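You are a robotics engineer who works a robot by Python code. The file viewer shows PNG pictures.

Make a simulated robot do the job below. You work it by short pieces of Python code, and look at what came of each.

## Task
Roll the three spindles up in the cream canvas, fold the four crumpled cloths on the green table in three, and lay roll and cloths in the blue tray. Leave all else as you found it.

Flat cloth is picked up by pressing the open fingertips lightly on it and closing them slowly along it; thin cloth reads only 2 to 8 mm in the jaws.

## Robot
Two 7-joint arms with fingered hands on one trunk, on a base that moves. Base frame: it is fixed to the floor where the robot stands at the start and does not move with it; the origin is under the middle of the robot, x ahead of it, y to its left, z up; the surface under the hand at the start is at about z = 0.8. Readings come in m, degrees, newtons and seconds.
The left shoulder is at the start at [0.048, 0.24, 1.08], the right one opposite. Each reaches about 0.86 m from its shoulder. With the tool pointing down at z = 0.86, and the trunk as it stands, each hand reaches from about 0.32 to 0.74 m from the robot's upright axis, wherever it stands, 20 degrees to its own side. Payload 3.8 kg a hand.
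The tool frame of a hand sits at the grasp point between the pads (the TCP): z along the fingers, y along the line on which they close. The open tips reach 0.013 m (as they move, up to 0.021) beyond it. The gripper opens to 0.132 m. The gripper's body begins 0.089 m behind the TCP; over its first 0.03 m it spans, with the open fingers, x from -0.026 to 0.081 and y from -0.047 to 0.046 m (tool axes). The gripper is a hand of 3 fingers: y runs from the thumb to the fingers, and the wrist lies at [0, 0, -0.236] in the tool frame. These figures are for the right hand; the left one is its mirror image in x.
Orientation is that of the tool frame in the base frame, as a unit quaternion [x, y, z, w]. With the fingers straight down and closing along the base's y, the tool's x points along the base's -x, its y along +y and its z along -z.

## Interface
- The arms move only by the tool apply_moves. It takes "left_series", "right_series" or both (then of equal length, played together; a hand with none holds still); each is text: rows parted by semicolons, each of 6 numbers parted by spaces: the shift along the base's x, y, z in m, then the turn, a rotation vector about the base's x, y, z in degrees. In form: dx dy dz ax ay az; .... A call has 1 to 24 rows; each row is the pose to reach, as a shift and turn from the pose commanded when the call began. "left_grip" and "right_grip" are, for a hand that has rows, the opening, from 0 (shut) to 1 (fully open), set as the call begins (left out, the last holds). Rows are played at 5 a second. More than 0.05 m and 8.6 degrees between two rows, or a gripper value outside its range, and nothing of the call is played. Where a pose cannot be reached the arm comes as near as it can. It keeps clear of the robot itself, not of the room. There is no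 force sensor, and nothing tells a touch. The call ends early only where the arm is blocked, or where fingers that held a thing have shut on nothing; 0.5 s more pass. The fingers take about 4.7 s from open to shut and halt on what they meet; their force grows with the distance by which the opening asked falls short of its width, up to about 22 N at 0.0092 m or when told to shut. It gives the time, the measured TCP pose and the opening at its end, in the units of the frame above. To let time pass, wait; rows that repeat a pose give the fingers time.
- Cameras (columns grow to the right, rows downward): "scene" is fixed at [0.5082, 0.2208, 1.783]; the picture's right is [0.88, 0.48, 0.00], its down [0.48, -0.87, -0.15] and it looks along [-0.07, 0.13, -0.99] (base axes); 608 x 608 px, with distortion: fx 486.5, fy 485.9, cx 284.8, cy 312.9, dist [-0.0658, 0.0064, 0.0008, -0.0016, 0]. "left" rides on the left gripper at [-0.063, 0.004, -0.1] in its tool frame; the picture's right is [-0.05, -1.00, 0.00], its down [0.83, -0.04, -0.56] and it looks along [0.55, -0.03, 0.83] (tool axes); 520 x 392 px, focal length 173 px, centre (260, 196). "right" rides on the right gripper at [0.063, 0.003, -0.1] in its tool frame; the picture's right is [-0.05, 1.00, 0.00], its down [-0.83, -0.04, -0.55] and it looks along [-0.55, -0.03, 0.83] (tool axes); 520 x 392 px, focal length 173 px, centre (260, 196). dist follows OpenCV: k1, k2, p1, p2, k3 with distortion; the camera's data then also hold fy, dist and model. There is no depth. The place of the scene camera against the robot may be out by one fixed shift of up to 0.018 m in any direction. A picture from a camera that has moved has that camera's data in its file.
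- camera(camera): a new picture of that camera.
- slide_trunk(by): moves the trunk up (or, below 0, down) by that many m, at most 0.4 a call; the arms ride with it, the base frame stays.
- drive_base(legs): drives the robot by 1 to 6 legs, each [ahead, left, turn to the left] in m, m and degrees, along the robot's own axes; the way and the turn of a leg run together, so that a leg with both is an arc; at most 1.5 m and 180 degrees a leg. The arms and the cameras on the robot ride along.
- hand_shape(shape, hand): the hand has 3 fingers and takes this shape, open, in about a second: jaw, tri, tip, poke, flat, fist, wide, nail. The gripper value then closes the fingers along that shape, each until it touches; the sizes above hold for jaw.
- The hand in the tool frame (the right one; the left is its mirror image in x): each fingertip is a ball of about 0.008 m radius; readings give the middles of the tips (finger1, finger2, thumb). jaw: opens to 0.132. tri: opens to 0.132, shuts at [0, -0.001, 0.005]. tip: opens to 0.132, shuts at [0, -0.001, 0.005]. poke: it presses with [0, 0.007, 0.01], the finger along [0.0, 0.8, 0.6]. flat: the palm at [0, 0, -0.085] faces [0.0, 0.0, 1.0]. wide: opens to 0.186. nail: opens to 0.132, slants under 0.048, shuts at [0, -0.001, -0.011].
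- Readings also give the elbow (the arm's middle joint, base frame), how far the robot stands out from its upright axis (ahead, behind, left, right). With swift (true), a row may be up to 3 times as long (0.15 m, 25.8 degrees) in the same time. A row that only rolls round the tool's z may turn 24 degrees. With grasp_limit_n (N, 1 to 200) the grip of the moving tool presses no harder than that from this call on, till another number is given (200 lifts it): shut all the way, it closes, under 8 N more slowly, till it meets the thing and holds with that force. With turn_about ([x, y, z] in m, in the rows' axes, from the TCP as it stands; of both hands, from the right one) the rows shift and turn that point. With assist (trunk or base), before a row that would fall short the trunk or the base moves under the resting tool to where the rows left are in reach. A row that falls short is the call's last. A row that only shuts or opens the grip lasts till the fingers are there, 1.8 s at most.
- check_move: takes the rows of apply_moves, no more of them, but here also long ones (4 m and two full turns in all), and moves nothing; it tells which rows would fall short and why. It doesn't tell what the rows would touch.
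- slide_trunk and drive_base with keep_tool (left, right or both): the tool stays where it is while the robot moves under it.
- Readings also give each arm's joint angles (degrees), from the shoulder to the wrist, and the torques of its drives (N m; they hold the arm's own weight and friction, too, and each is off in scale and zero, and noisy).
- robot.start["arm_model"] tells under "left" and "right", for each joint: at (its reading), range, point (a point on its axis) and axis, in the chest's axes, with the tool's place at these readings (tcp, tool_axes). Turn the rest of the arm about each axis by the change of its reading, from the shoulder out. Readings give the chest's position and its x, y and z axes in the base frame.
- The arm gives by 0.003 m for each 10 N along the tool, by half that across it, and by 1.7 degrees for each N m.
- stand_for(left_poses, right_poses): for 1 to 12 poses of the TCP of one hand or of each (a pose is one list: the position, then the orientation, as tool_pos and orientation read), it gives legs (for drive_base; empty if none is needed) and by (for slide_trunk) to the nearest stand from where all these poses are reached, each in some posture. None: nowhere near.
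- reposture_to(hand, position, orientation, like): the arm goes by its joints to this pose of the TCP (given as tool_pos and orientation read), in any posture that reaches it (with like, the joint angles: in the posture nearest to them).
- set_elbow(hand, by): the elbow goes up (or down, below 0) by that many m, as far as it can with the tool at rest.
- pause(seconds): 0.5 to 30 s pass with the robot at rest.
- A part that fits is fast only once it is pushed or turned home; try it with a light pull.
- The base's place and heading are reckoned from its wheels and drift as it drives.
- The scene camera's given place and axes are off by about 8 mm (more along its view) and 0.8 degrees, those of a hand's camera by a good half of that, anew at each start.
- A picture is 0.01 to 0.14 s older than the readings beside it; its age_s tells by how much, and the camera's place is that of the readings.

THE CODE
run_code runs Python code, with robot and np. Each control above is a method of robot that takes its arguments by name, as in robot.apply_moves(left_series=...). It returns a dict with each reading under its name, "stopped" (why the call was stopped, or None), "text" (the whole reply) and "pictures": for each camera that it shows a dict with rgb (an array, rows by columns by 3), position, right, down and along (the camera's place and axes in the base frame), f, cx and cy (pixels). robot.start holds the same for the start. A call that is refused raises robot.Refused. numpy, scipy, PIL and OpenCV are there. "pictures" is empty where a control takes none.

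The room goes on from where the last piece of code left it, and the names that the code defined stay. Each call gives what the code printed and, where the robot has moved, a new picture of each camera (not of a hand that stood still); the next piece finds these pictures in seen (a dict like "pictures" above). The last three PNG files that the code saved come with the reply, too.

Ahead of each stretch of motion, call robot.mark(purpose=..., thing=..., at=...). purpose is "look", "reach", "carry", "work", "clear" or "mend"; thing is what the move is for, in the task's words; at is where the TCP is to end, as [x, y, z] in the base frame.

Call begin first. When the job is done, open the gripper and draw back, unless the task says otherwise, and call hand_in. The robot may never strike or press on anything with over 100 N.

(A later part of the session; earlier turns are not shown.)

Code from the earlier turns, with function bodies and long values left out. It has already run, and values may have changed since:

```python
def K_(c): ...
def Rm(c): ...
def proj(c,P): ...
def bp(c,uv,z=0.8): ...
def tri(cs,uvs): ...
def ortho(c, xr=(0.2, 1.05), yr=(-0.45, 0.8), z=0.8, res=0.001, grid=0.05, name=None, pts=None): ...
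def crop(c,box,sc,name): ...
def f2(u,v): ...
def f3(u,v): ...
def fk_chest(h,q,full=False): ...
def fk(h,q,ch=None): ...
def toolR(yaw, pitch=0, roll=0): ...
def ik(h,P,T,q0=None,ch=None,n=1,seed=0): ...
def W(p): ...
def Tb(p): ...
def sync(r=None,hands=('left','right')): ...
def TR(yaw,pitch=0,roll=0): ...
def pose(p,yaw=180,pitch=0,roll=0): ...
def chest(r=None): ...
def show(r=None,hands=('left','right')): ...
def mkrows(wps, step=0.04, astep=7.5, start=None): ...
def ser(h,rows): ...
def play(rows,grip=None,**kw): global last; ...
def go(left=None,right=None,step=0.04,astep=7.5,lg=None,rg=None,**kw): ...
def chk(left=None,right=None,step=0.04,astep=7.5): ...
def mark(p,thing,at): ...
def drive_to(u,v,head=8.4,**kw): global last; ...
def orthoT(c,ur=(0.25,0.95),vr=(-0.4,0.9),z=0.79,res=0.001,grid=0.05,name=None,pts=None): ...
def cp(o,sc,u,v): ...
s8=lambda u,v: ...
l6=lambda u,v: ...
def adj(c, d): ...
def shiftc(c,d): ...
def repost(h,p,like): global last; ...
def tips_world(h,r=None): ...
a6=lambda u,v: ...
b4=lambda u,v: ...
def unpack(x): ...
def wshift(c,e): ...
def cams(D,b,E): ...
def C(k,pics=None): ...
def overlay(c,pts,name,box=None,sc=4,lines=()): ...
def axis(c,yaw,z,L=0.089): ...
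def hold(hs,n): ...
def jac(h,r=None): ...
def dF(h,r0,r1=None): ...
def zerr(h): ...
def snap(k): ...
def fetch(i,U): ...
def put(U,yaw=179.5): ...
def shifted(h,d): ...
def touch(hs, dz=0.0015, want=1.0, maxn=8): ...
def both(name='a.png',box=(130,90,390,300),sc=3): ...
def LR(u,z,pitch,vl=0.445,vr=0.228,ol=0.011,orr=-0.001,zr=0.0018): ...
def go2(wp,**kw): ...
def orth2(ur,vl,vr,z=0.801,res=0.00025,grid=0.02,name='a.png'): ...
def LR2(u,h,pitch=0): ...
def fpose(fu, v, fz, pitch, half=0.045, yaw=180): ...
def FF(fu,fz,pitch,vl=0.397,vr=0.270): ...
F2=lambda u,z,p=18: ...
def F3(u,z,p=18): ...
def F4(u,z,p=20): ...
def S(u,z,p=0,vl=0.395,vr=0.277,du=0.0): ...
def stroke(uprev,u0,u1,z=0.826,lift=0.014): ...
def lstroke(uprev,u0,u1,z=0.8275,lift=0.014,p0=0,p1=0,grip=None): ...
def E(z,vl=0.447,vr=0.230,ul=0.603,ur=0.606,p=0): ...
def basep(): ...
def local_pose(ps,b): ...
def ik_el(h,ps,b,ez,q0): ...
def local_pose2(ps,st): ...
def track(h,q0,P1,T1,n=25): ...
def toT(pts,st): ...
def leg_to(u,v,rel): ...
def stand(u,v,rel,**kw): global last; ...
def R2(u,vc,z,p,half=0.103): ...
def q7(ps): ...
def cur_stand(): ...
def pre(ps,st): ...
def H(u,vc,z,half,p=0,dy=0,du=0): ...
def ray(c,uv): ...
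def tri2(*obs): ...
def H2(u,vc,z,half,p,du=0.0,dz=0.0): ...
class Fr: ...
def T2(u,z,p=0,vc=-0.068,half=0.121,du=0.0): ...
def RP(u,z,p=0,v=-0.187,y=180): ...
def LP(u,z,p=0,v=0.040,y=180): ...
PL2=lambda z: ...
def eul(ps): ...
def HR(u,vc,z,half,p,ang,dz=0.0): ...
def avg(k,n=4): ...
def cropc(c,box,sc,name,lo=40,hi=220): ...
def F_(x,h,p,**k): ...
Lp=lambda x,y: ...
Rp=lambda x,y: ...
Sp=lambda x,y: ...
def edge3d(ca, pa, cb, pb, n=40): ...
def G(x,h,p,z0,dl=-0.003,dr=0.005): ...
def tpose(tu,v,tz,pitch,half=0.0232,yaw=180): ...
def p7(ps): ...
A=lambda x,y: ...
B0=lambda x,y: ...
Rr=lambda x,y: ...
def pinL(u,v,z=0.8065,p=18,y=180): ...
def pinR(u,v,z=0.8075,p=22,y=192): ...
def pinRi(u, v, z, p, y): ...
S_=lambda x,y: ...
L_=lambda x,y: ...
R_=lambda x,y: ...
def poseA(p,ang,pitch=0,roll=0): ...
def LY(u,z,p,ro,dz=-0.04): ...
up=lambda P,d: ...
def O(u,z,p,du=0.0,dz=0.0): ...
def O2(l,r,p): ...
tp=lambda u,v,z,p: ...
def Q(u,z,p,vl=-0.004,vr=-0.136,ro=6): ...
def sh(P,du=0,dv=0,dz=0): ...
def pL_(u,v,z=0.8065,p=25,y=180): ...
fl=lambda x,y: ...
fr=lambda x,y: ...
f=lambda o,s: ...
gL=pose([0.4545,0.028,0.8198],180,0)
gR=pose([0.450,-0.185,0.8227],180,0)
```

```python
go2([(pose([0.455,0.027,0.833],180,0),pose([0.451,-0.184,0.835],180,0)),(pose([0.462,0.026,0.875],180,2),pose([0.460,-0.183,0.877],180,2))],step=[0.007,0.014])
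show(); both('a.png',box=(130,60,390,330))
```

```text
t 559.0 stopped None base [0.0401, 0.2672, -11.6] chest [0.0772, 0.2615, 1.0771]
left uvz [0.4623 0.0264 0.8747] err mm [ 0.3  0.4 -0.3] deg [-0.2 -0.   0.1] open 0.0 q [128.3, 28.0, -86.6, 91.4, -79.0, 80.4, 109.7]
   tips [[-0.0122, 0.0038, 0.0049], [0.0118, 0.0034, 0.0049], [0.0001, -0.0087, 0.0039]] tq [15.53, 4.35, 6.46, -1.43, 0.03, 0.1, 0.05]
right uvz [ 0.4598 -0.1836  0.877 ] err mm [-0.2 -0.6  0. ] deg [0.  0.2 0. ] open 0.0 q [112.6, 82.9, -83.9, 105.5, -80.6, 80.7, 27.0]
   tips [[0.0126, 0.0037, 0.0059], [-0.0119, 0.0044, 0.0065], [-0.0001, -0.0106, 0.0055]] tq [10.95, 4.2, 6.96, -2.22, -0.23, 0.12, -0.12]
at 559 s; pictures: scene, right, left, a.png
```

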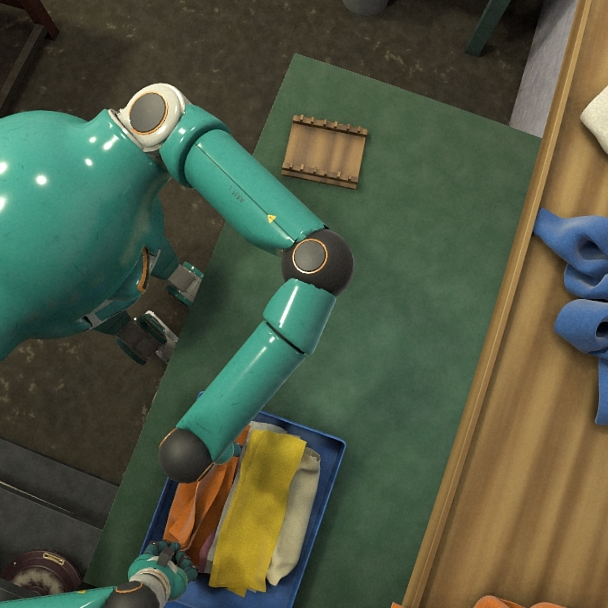

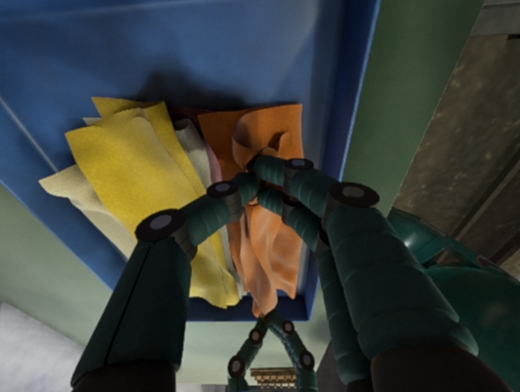

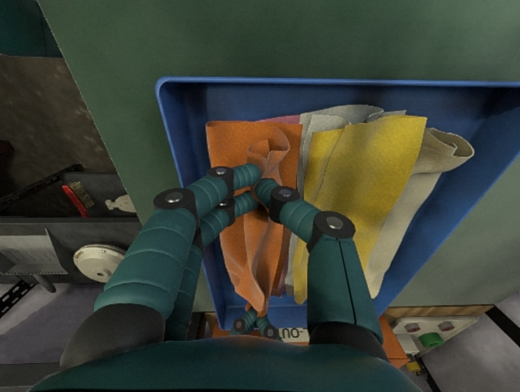

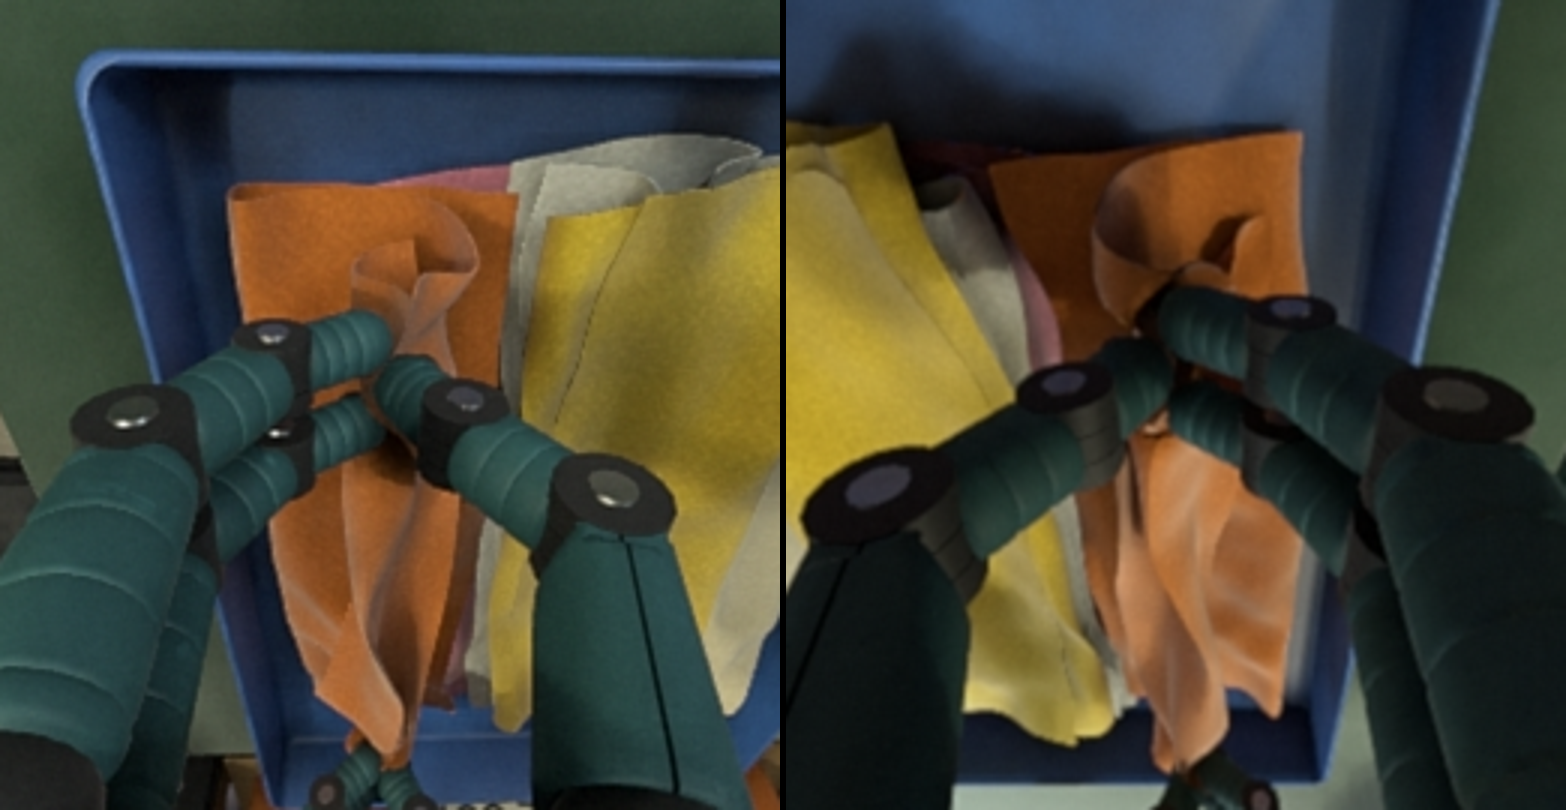

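```python
wp=[HR(0.47,-0.078,0.95,0.108,4,0),HR(0.465,-0.075,1.04,0.111,6,0),HR(0.48,-0.06,1.115,0.112,10,0)]
mark('mend','orange cloth',wp[-1][0][0])
go2(wp,step=0.022)
show(); both('a.png',box=(130,60,390,330))
wp=[HR(0.56,0.12,1.115,0.112,18,0),HR(0.655,0.28,1.10,0.112,25,0),HR(0.655,0.28,1.04,0.112,22,0),HR(0.46,0.28,0.85,0.112,3,0),HR(0.45,0.28,0.82,0.112,0,0),HR(0.41,0.28,0.82,0.112,10,0)]
chk([w[0] for w in wp],[w[1] for w in wp])
```

```text
t 562.3 stopped None base [0.0401, 0.2671, -11.6] chest [0.0774, 0.2613, 1.0774]
left uvz [0.4803 0.0523 1.1146] err mm [ 0.3  0.3 -0.4] deg [-0.   0.2  0.1] open 0.0 q [148.6, 33.9, -76.2, 80.1, -67.3, 102.7, 101.1]
   tips [[-0.0122, 0.0038, 0.0049], [0.0118, 0.0034, 0.0049], [0.0001, -0.0087, 0.0039]] tq [13.97, 4.75, 4.9, -2.5, -0.16, 0.24, 0.12]
right uvz [ 0.4802 -0.1718  1.1169] err mm [0.2 0.2 0.4] deg [ 0.  -0.1  0.3] open 0.0 q [136.0, 80.0, -74.9, 90.0, -70.4, 103.3, 23.6]
   tips [[0.0113, 0.0038, 0.0055], [-0.0119, 0.0044, 0.0065], [-0.0001, -0.0106, 0.0055]] tq [10.11, 0.24, 5.87, -2.87, -0.42, -0.19, -0.09]
25 rows: left hand would fall short: row 20, 21, 22, 23, 24 (row 20: joint 4 at its end (1 is at the shoulder); short by 0.034 m and 2.0 degrees; the last pose is in reach with the trunk moved by 0.1 m; with assist the robot looks for a place from which the rows are in reach)
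left fingertips at the last pose, as now bent (base frame): [[0.344, 0.46, 0.814], [0.348, 0.436, 0.814], [0.358, 0.45, 0.817]]
right fingertips at the last pose, as now bent (base frame): [[0.38, 0.214, 0.815], [0.377, 0.238, 0.815], [0.392, 0.228, 0.818]]
at 563 s; pictures: scene, right, left, a.png
```

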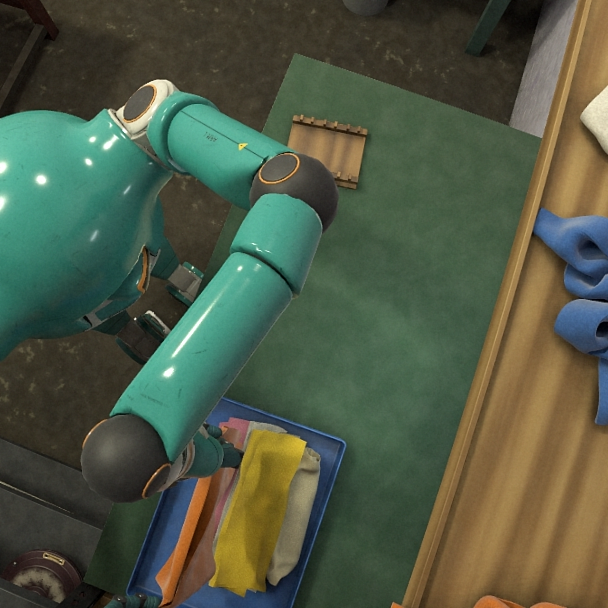

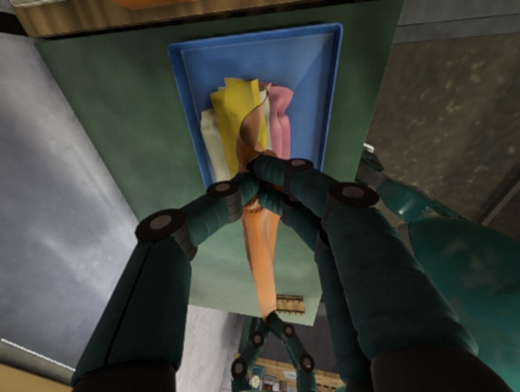

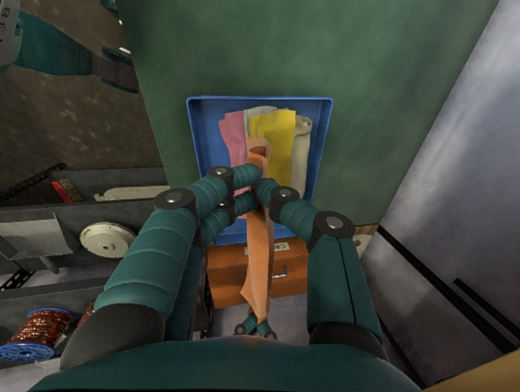

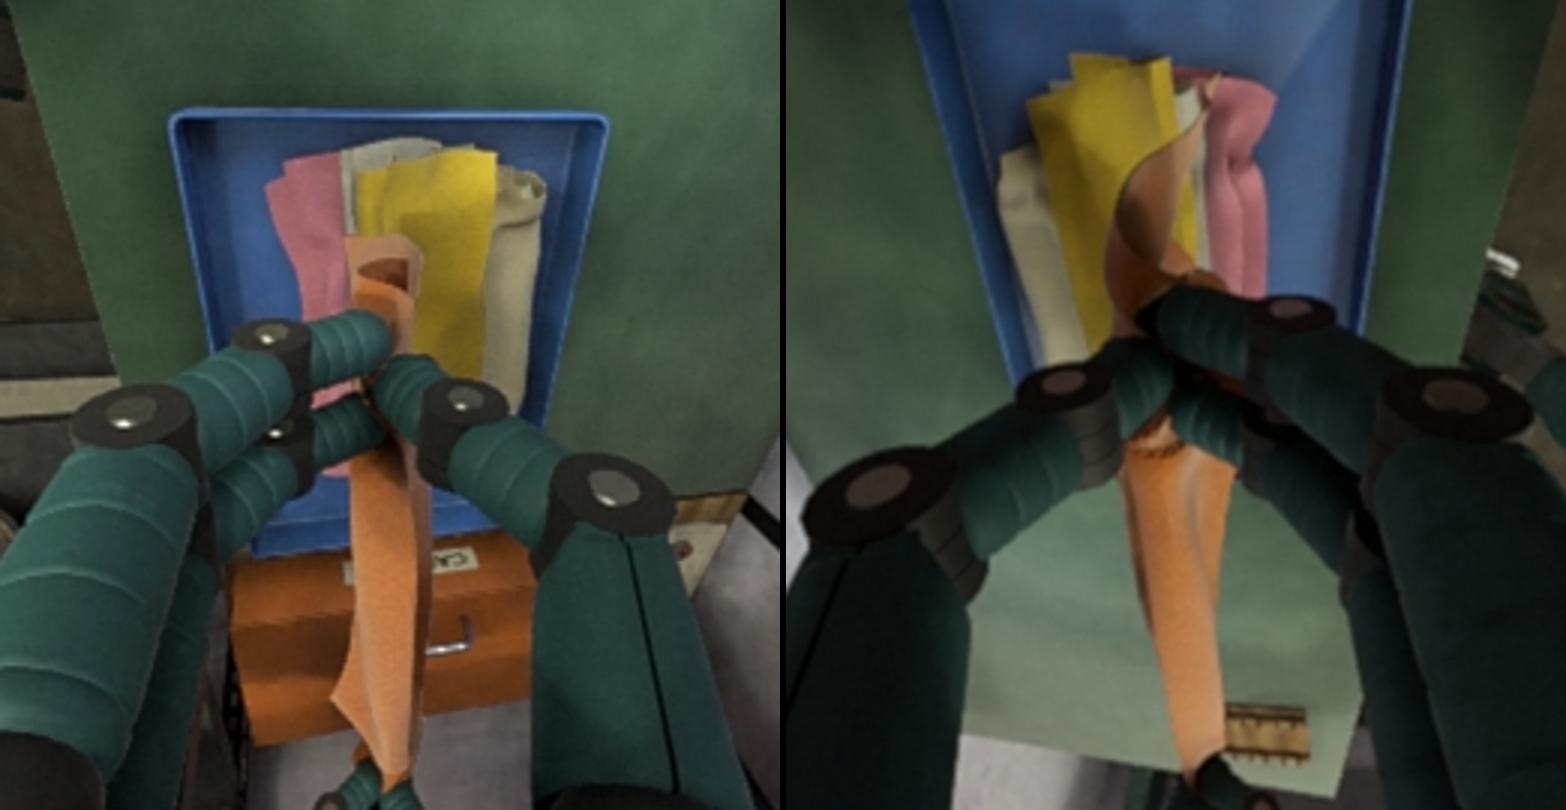

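```python
mark('mend','orange cloth',W([0.655,0.31,1.10]))
r=stand(0.02,0.31,0); print(r['stopped'],cur_stand())
wp=[HR(0.58,0.24,1.115,0.112,18,8),HR(0.655,0.31,1.085,0.112,25,0)]
chk([w[0] for w in wp],[w[1] for w in wp])
go2(wp,step=0.028)
show(); both('a.png',box=(130,60,390,330))
cs=avg('scene',6)
orthoT(cs,(0.38,0.72),(-0.3,0.12),z=0.83,res=0.0005,grid=0.05,name='c.png')
```

```text
None (np.float64(0.0189293160195941), np.float64(0.31370001752475296), -0.40000000000000036)
7 rows: every row is in reach
left fingertips at the last pose, as now bent (base frame): [[0.583, 0.524, 1.079], [0.588, 0.501, 1.079], [0.596, 0.514, 1.085]]
right fingertips at the last pose, as now bent (base frame): [[0.62, 0.28, 1.079], [0.616, 0.303, 1.079], [0.63, 0.293, 1.086]]
t 567.7 stopped None base [-0.0274, 0.3132, 8.0] chest [0.0122, 0.3182, 1.0761]
left uvz [0.6555 0.4216 1.0845] err mm [ 0.5 -0.4 -0.5] deg [ 0.2  0.  -0.1] open 0.0 q [135.1, 55.3, -77.9, 81.0, -89.5, 89.5, 56.2]
   tips [[-0.0122, 0.0038, 0.0049], [0.0118, 0.0034, 0.0049], [0.0001, -0.0087, 0.0039]] tq [15.61, 3.5, 5.9, -1.37, -0.42, -0.17, 0.12]
right uvz [0.6545 0.1981 1.087 ] err mm [-0.5  0.1  0.5] deg [-0.  -0.1  0.3] open 0.0 q [136.7, 54.9, -80.2, 80.3, -87.8, 87.6, 54.9]
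   tips [[0.0113, 0.0038, 0.0055], [-0.0119, 0.0044, 0.0065], [-0.0001, -0.0106, 0.0055]] tq [14.09, 3.57, 7.13, -2.73, -0.43, -0.23, -0.13]
at 569 s; pictures: scene, right, left, a.png, c.png
```

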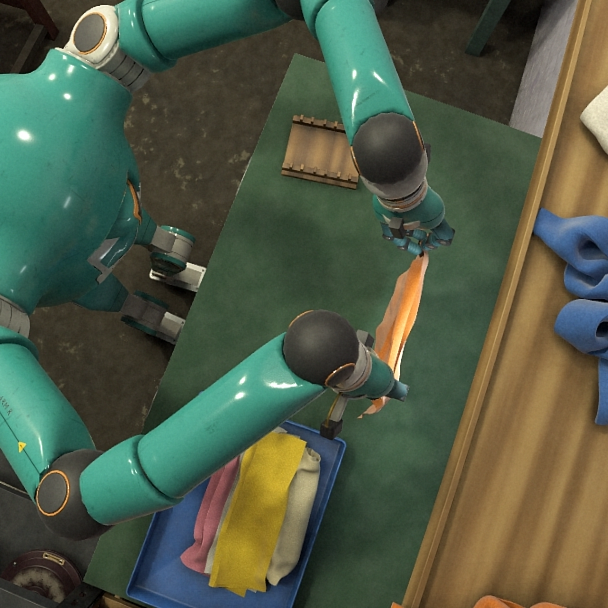

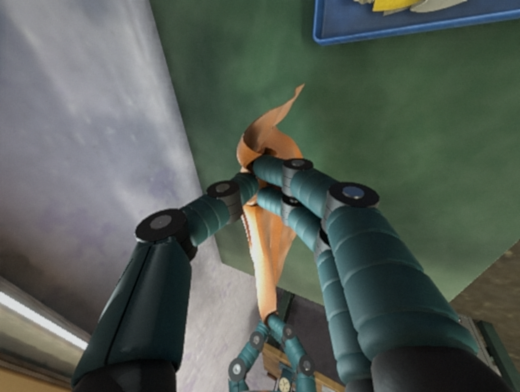

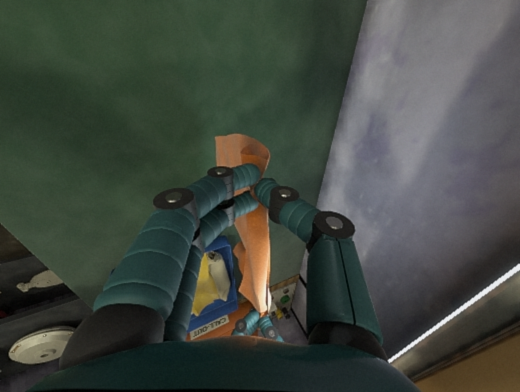

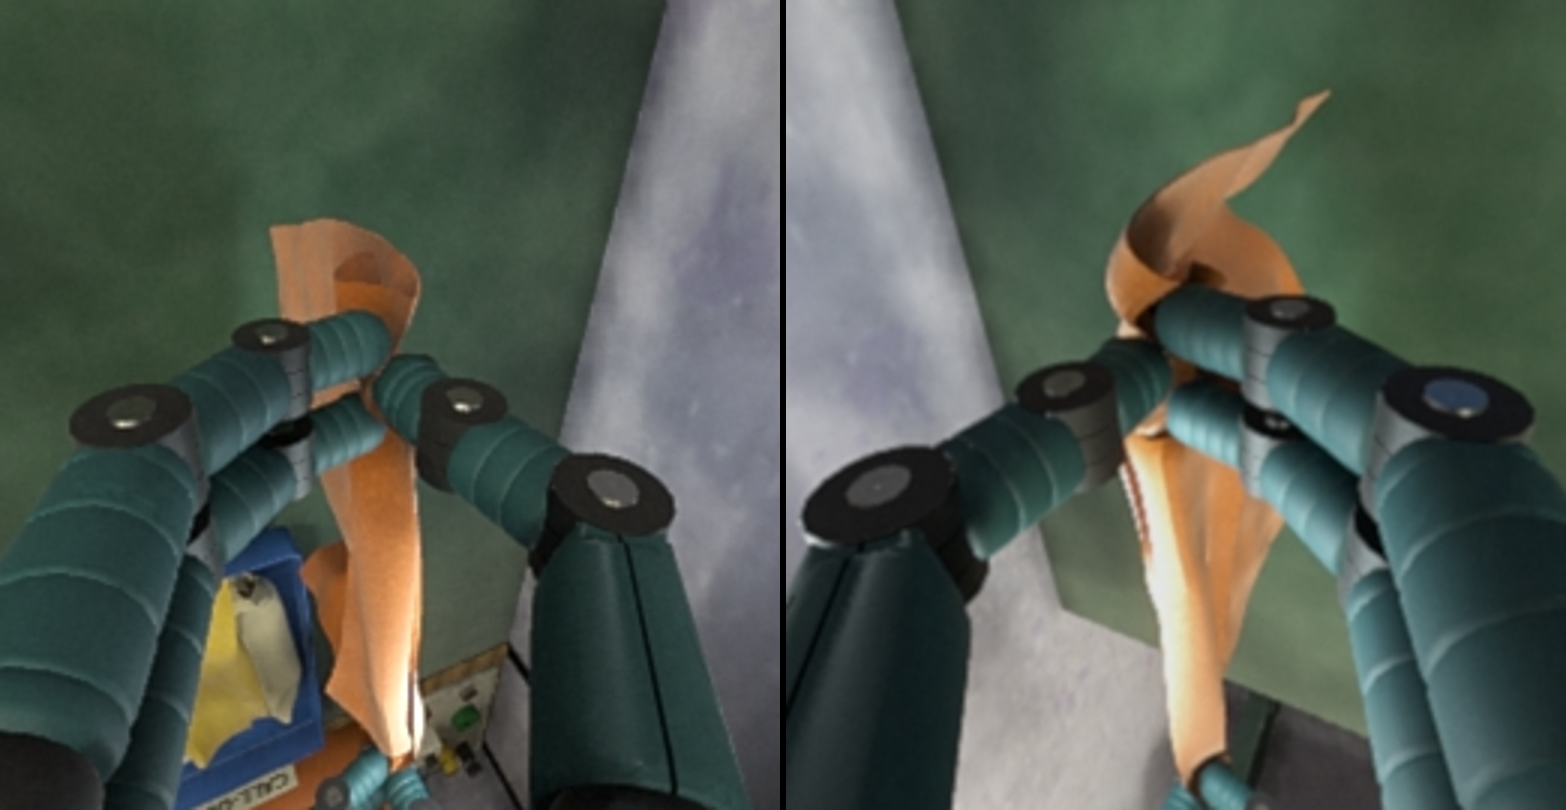

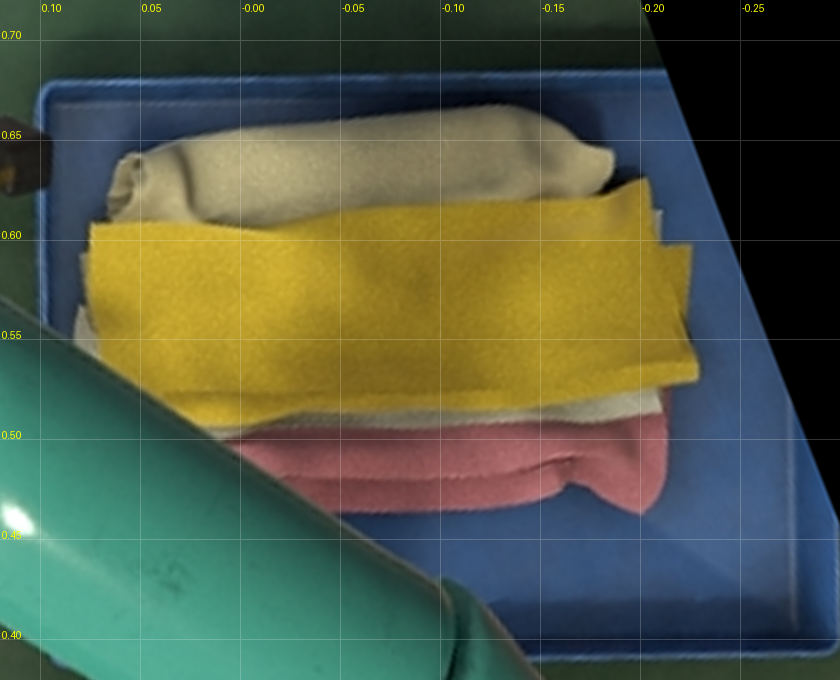

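```python
wp=[HR(0.715,0.31,1.058,0.112,35,0),HR(0.71,0.31,1.035,0.112,33,0),HR(0.63,0.31,0.955,0.112,18,0),HR(0.53,0.31,0.878,0.112,-3,0)]
mark('mend','orange cloth',wp[-1][0][0])
chk([w[0] for w in wp],[w[1] for w in wp])
go2(wp,step=[0.02,0.015,0.022,0.022],astep=5)
show(); both('a.png',box=(130,60,390,330))
orthoT(avg('scene',3),(0.40,0.80),(0.10,0.52),z=0.80,res=0.0005,grid=0.05,name='c.png')
```

```text
9 rows: every row is in reach
left fingertips at the last pose, as now bent (base frame): [[0.457, 0.506, 0.873], [0.461, 0.482, 0.873], [0.472, 0.496, 0.874]]
right fingertips at the last pose, as now bent (base frame): [[0.493, 0.261, 0.874], [0.49, 0.285, 0.874], [0.505, 0.275, 0.874]]
t 572.7 stopped None base [-0.0273, 0.3132, 8.0] chest [0.0122, 0.3184, 1.0776]
left uvz [0.5302 0.4217 0.8782] err mm [ 0.2 -0.3  0.2] deg [-0.1  0.3  0. ] open 0.0 q [117.4, 57.0, -82.4, 97.5, -78.0, 85.7, 66.2]
   tips [[-0.0122, 0.0038, 0.0049], [0.0118, 0.0034, 0.0049], [0.0001, -0.0087, 0.0039]] tq [15.11, 3.21, 6.33, -0.72, 0.08, 0.17, 0.05]
right uvz [0.5301 0.1981 0.8797] err mm [0.1 0.1 0.2] deg [ 0.3 -0.2  0.3] open 0.0 q [118.5, 56.6, -83.5, 97.0, -77.5, 84.9, 64.5]
   tips [[0.0113, 0.0038, 0.0055], [-0.0119, 0.0047, 0.006], [0.0003, -0.0091, 0.0046]] tq [13.74, 3.63, 7.16, -1.89, -0.07, 0.26, -0.09]
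at 573 s; pictures: scene, right, left, a.png, c.png
```

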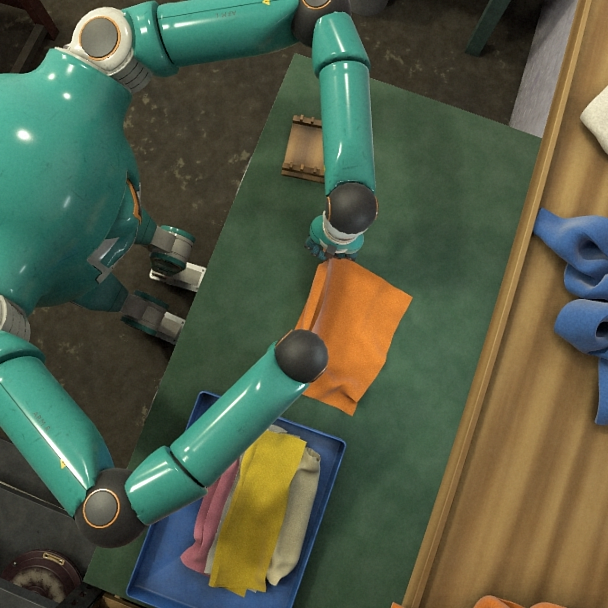

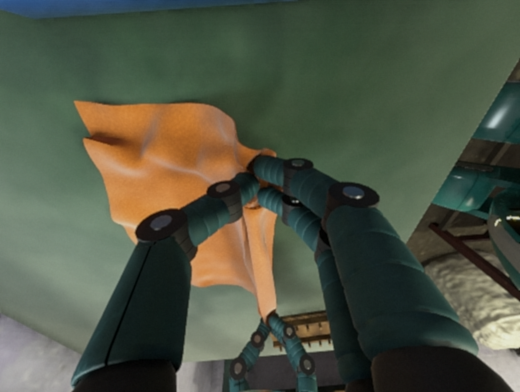

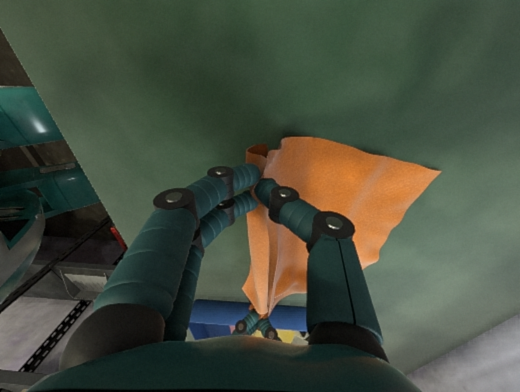

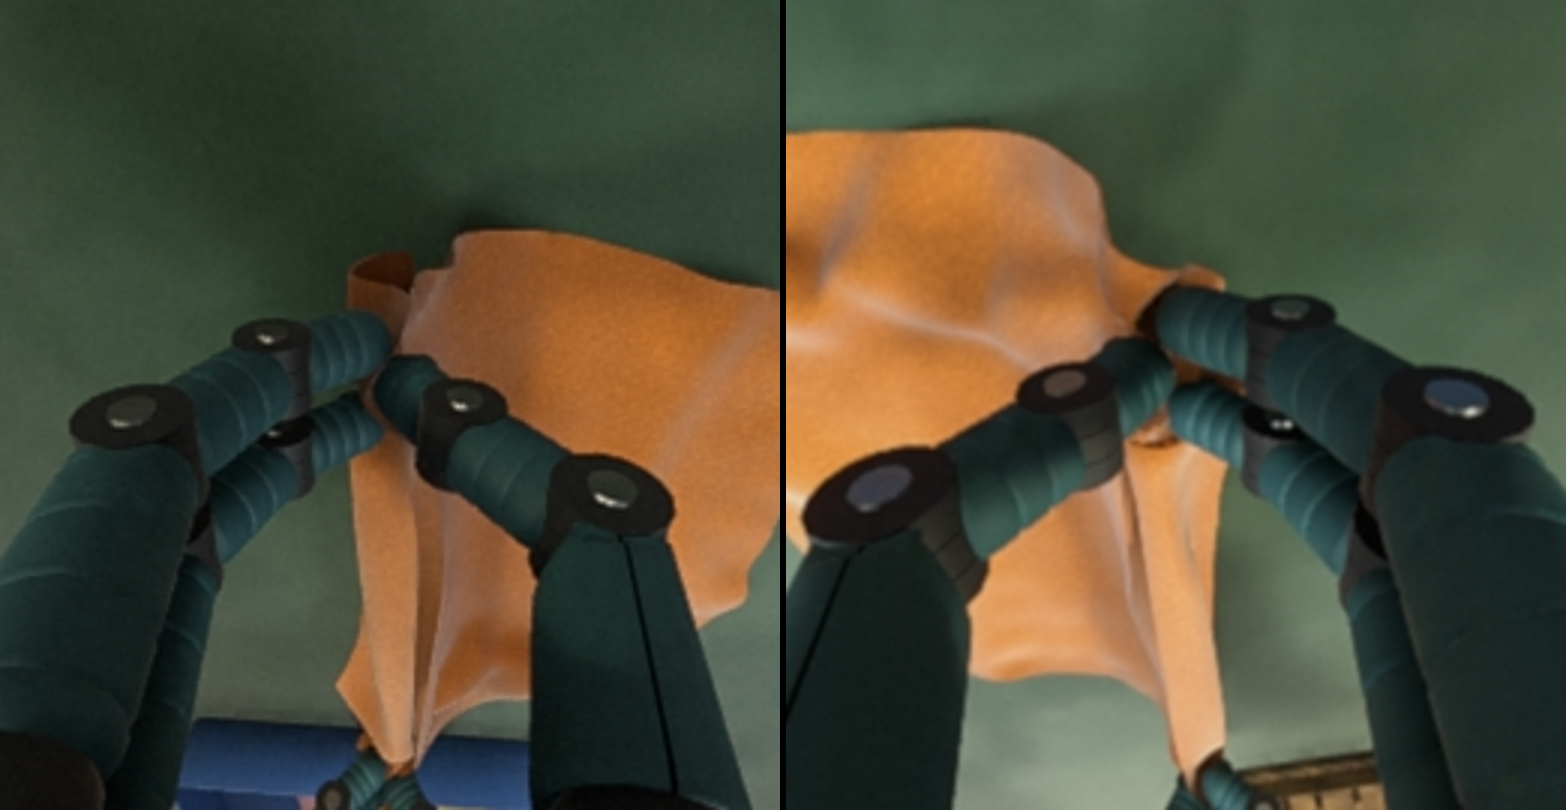

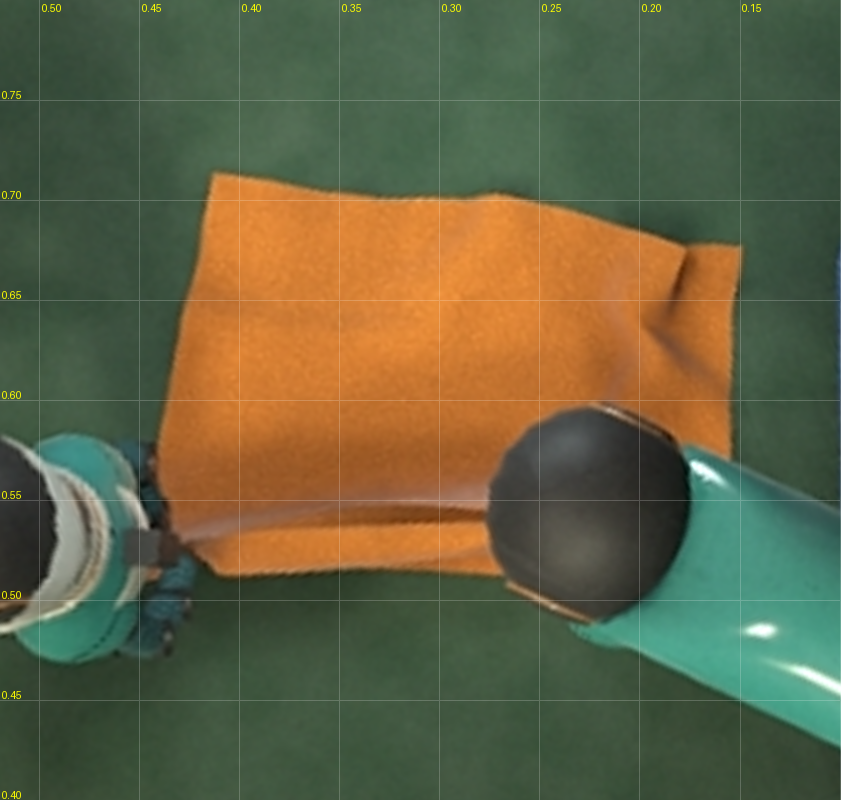

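```python
wp=[HR(0.497,0.31,0.848,0.113,-8,0),HR(0.505,0.31,0.833,0.113,-8,0),HR(0.525,0.31,0.822,0.113,-3,0)]
mark('mend','orange cloth',wp[-1][0][0])
go2(wp,step=[0.018,0.008,0.008],astep=5)
show(); both('a.png',box=(130,60,390,330))
orth2((0.44,0.64),(0.33,0.49),(0.12,0.28),z=0.803,res=0.00025,grid=0.02,name='b.png')
```

```text
t 574.8 stopped None base [-0.0273, 0.3132, 8.0] chest [0.0119, 0.3183, 1.0777]
left uvz [0.5247 0.4231 0.8222] err mm [-0.3  0.1  0.2] deg [ 0.1  0.1 -0.1] open 0.0 q [113.0, 55.7, -85.6, 98.8, -82.6, 80.1, 67.3]
   tips [[-0.0122, 0.0038, 0.0049], [0.0118, 0.0034, 0.0049], [0.0001, -0.0087, 0.0039]] tq [15.31, 3.81, 5.84, -0.28, -0.18, 0.03, 0.09]
right uvz [0.5249 0.197  0.8244] err mm [-0.1  0.   0.9] deg [ 0.3 -0.   0.2] open 0.0 q [114.1, 55.4, -86.7, 98.2, -81.8, 79.3, 65.7]
   tips [[0.0113, 0.0038, 0.0055], [-0.0119, 0.0047, 0.006], [0.0003, -0.0091, 0.0046]] tq [12.5, 3.83, 6.24, -2.32, -0.38, 0.16, -0.12]
at 575 s; pictures: scene, right, left, a.png, b.png
```

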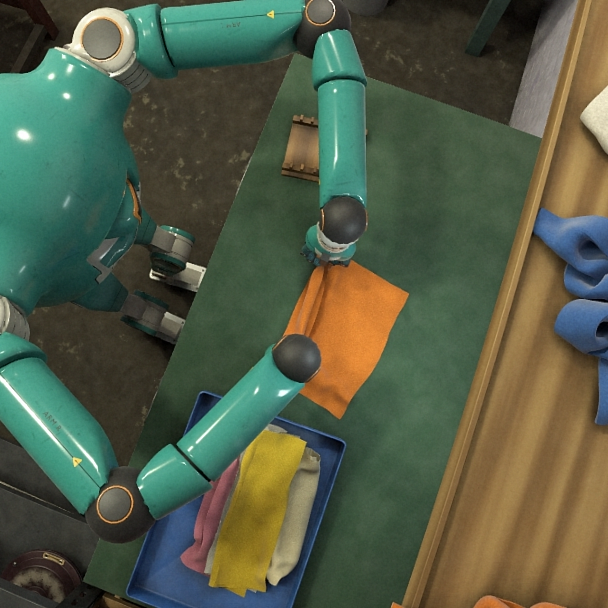

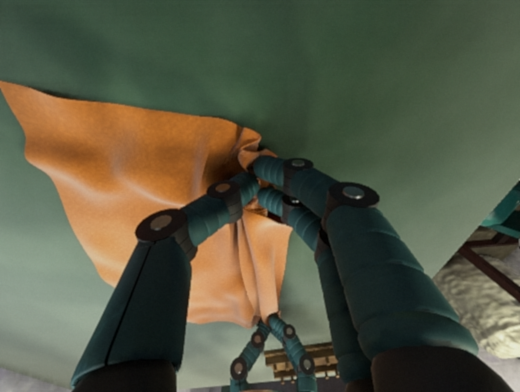

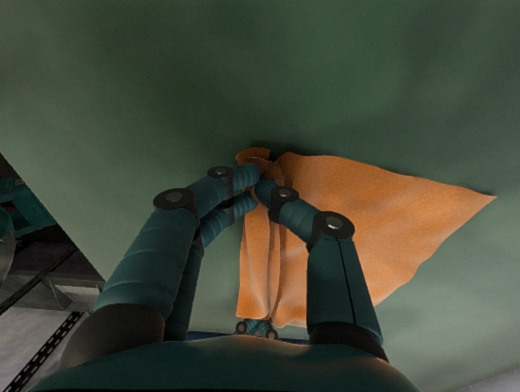

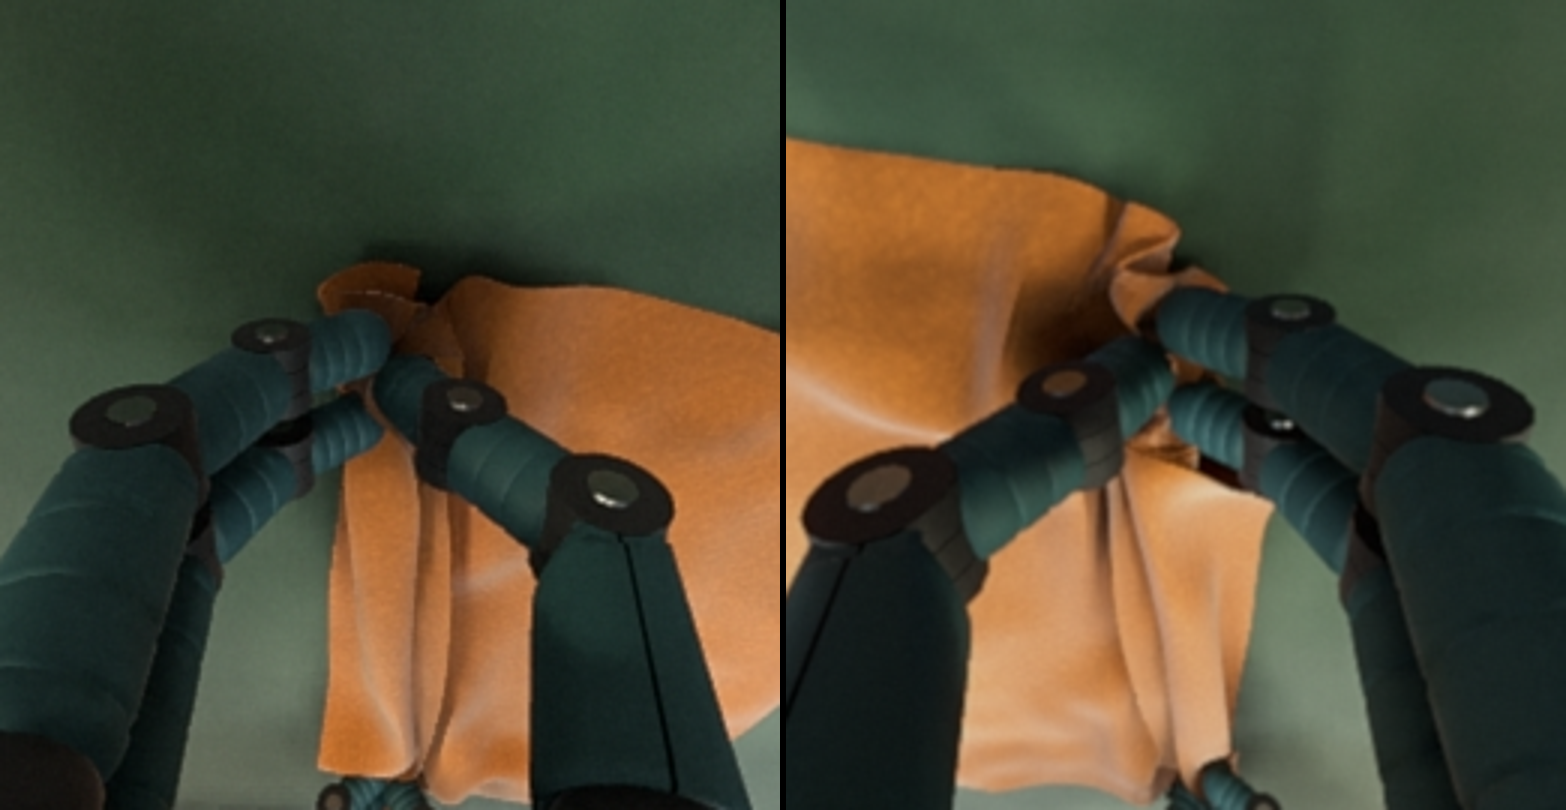

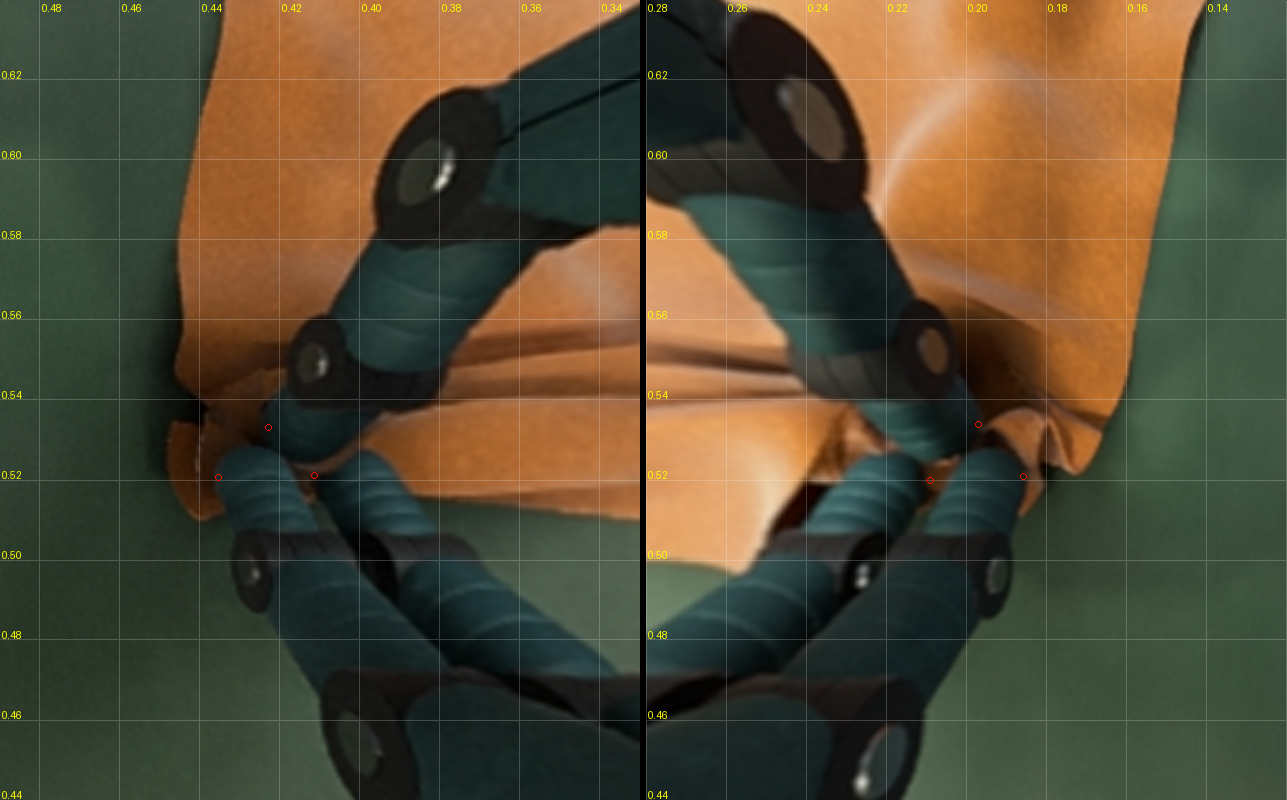

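```python
rows=[HR(0.523,0.31,0.823,0.114,-2,0),HR(0.520,0.31,0.825,0.116,0,0),HR(0.517,0.31,0.829,0.118,2,0),HR(0.514,0.31,0.838,0.12,5,0),HR(0.51,0.31,0.852,0.122,8,0),HR(0.505,0.31,0.865,0.123,10,0)]
mark('mend','orange cloth',rows[-1][0][0])
play({'left':[r[0] for r in rows],'right':[r[1] for r in rows]},{'left':0.3,'right':0.3},grasp_limit_n=12)
show(); both('a.png',box=(130,60,390,330))
orth2((0.44,0.64),(0.33,0.49),(0.12,0.28),z=0.803,res=0.00025,grid=0.02,name='b.png')
orthoT(avg('scene',3),(0.40,0.80),(0.10,0.52),z=0.80,res=0.0005,grid=0.05,name='c.png')
```

```text
t 576.6 stopped None base [-0.0273, 0.3132, 8.0] chest [0.0124, 0.3185, 1.0777]
left uvz [0.505  0.4328 0.8649] err mm [ 0.  -0.2 -0.1] deg [ 0.   0.2 -0.1] open 0.0381 q [117.0, 63.9, -84.4, 117.1, -92.7, 78.6, 80.5]
   tips [[-0.0123, 0.0277, 0.0049], [0.0125, 0.0277, 0.006], [-0.0004, -0.0296, 0.0039]] tq [13.39, 2.84, 6.08, -0.84, -0.06, 0.06, 0.01]
right uvz [0.5053 0.1871 0.8665] err mm [0.3 0.1 0. ] deg [-0.   0.2  0.1] open 0.0392 q [118.2, 63.6, -85.5, 116.4, -92.0, 77.7, 78.9]
   tips [[0.0126, 0.028, 0.0048], [-0.0121, 0.028, 0.0044], [-0.0004, -0.0297, 0.0038]] tq [12.83, 2.63, 6.82, -2.27, -0.14, 0.14, -0.17]
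at 577 s; pictures: scene, right, left, a.png, b.png, c.png
```

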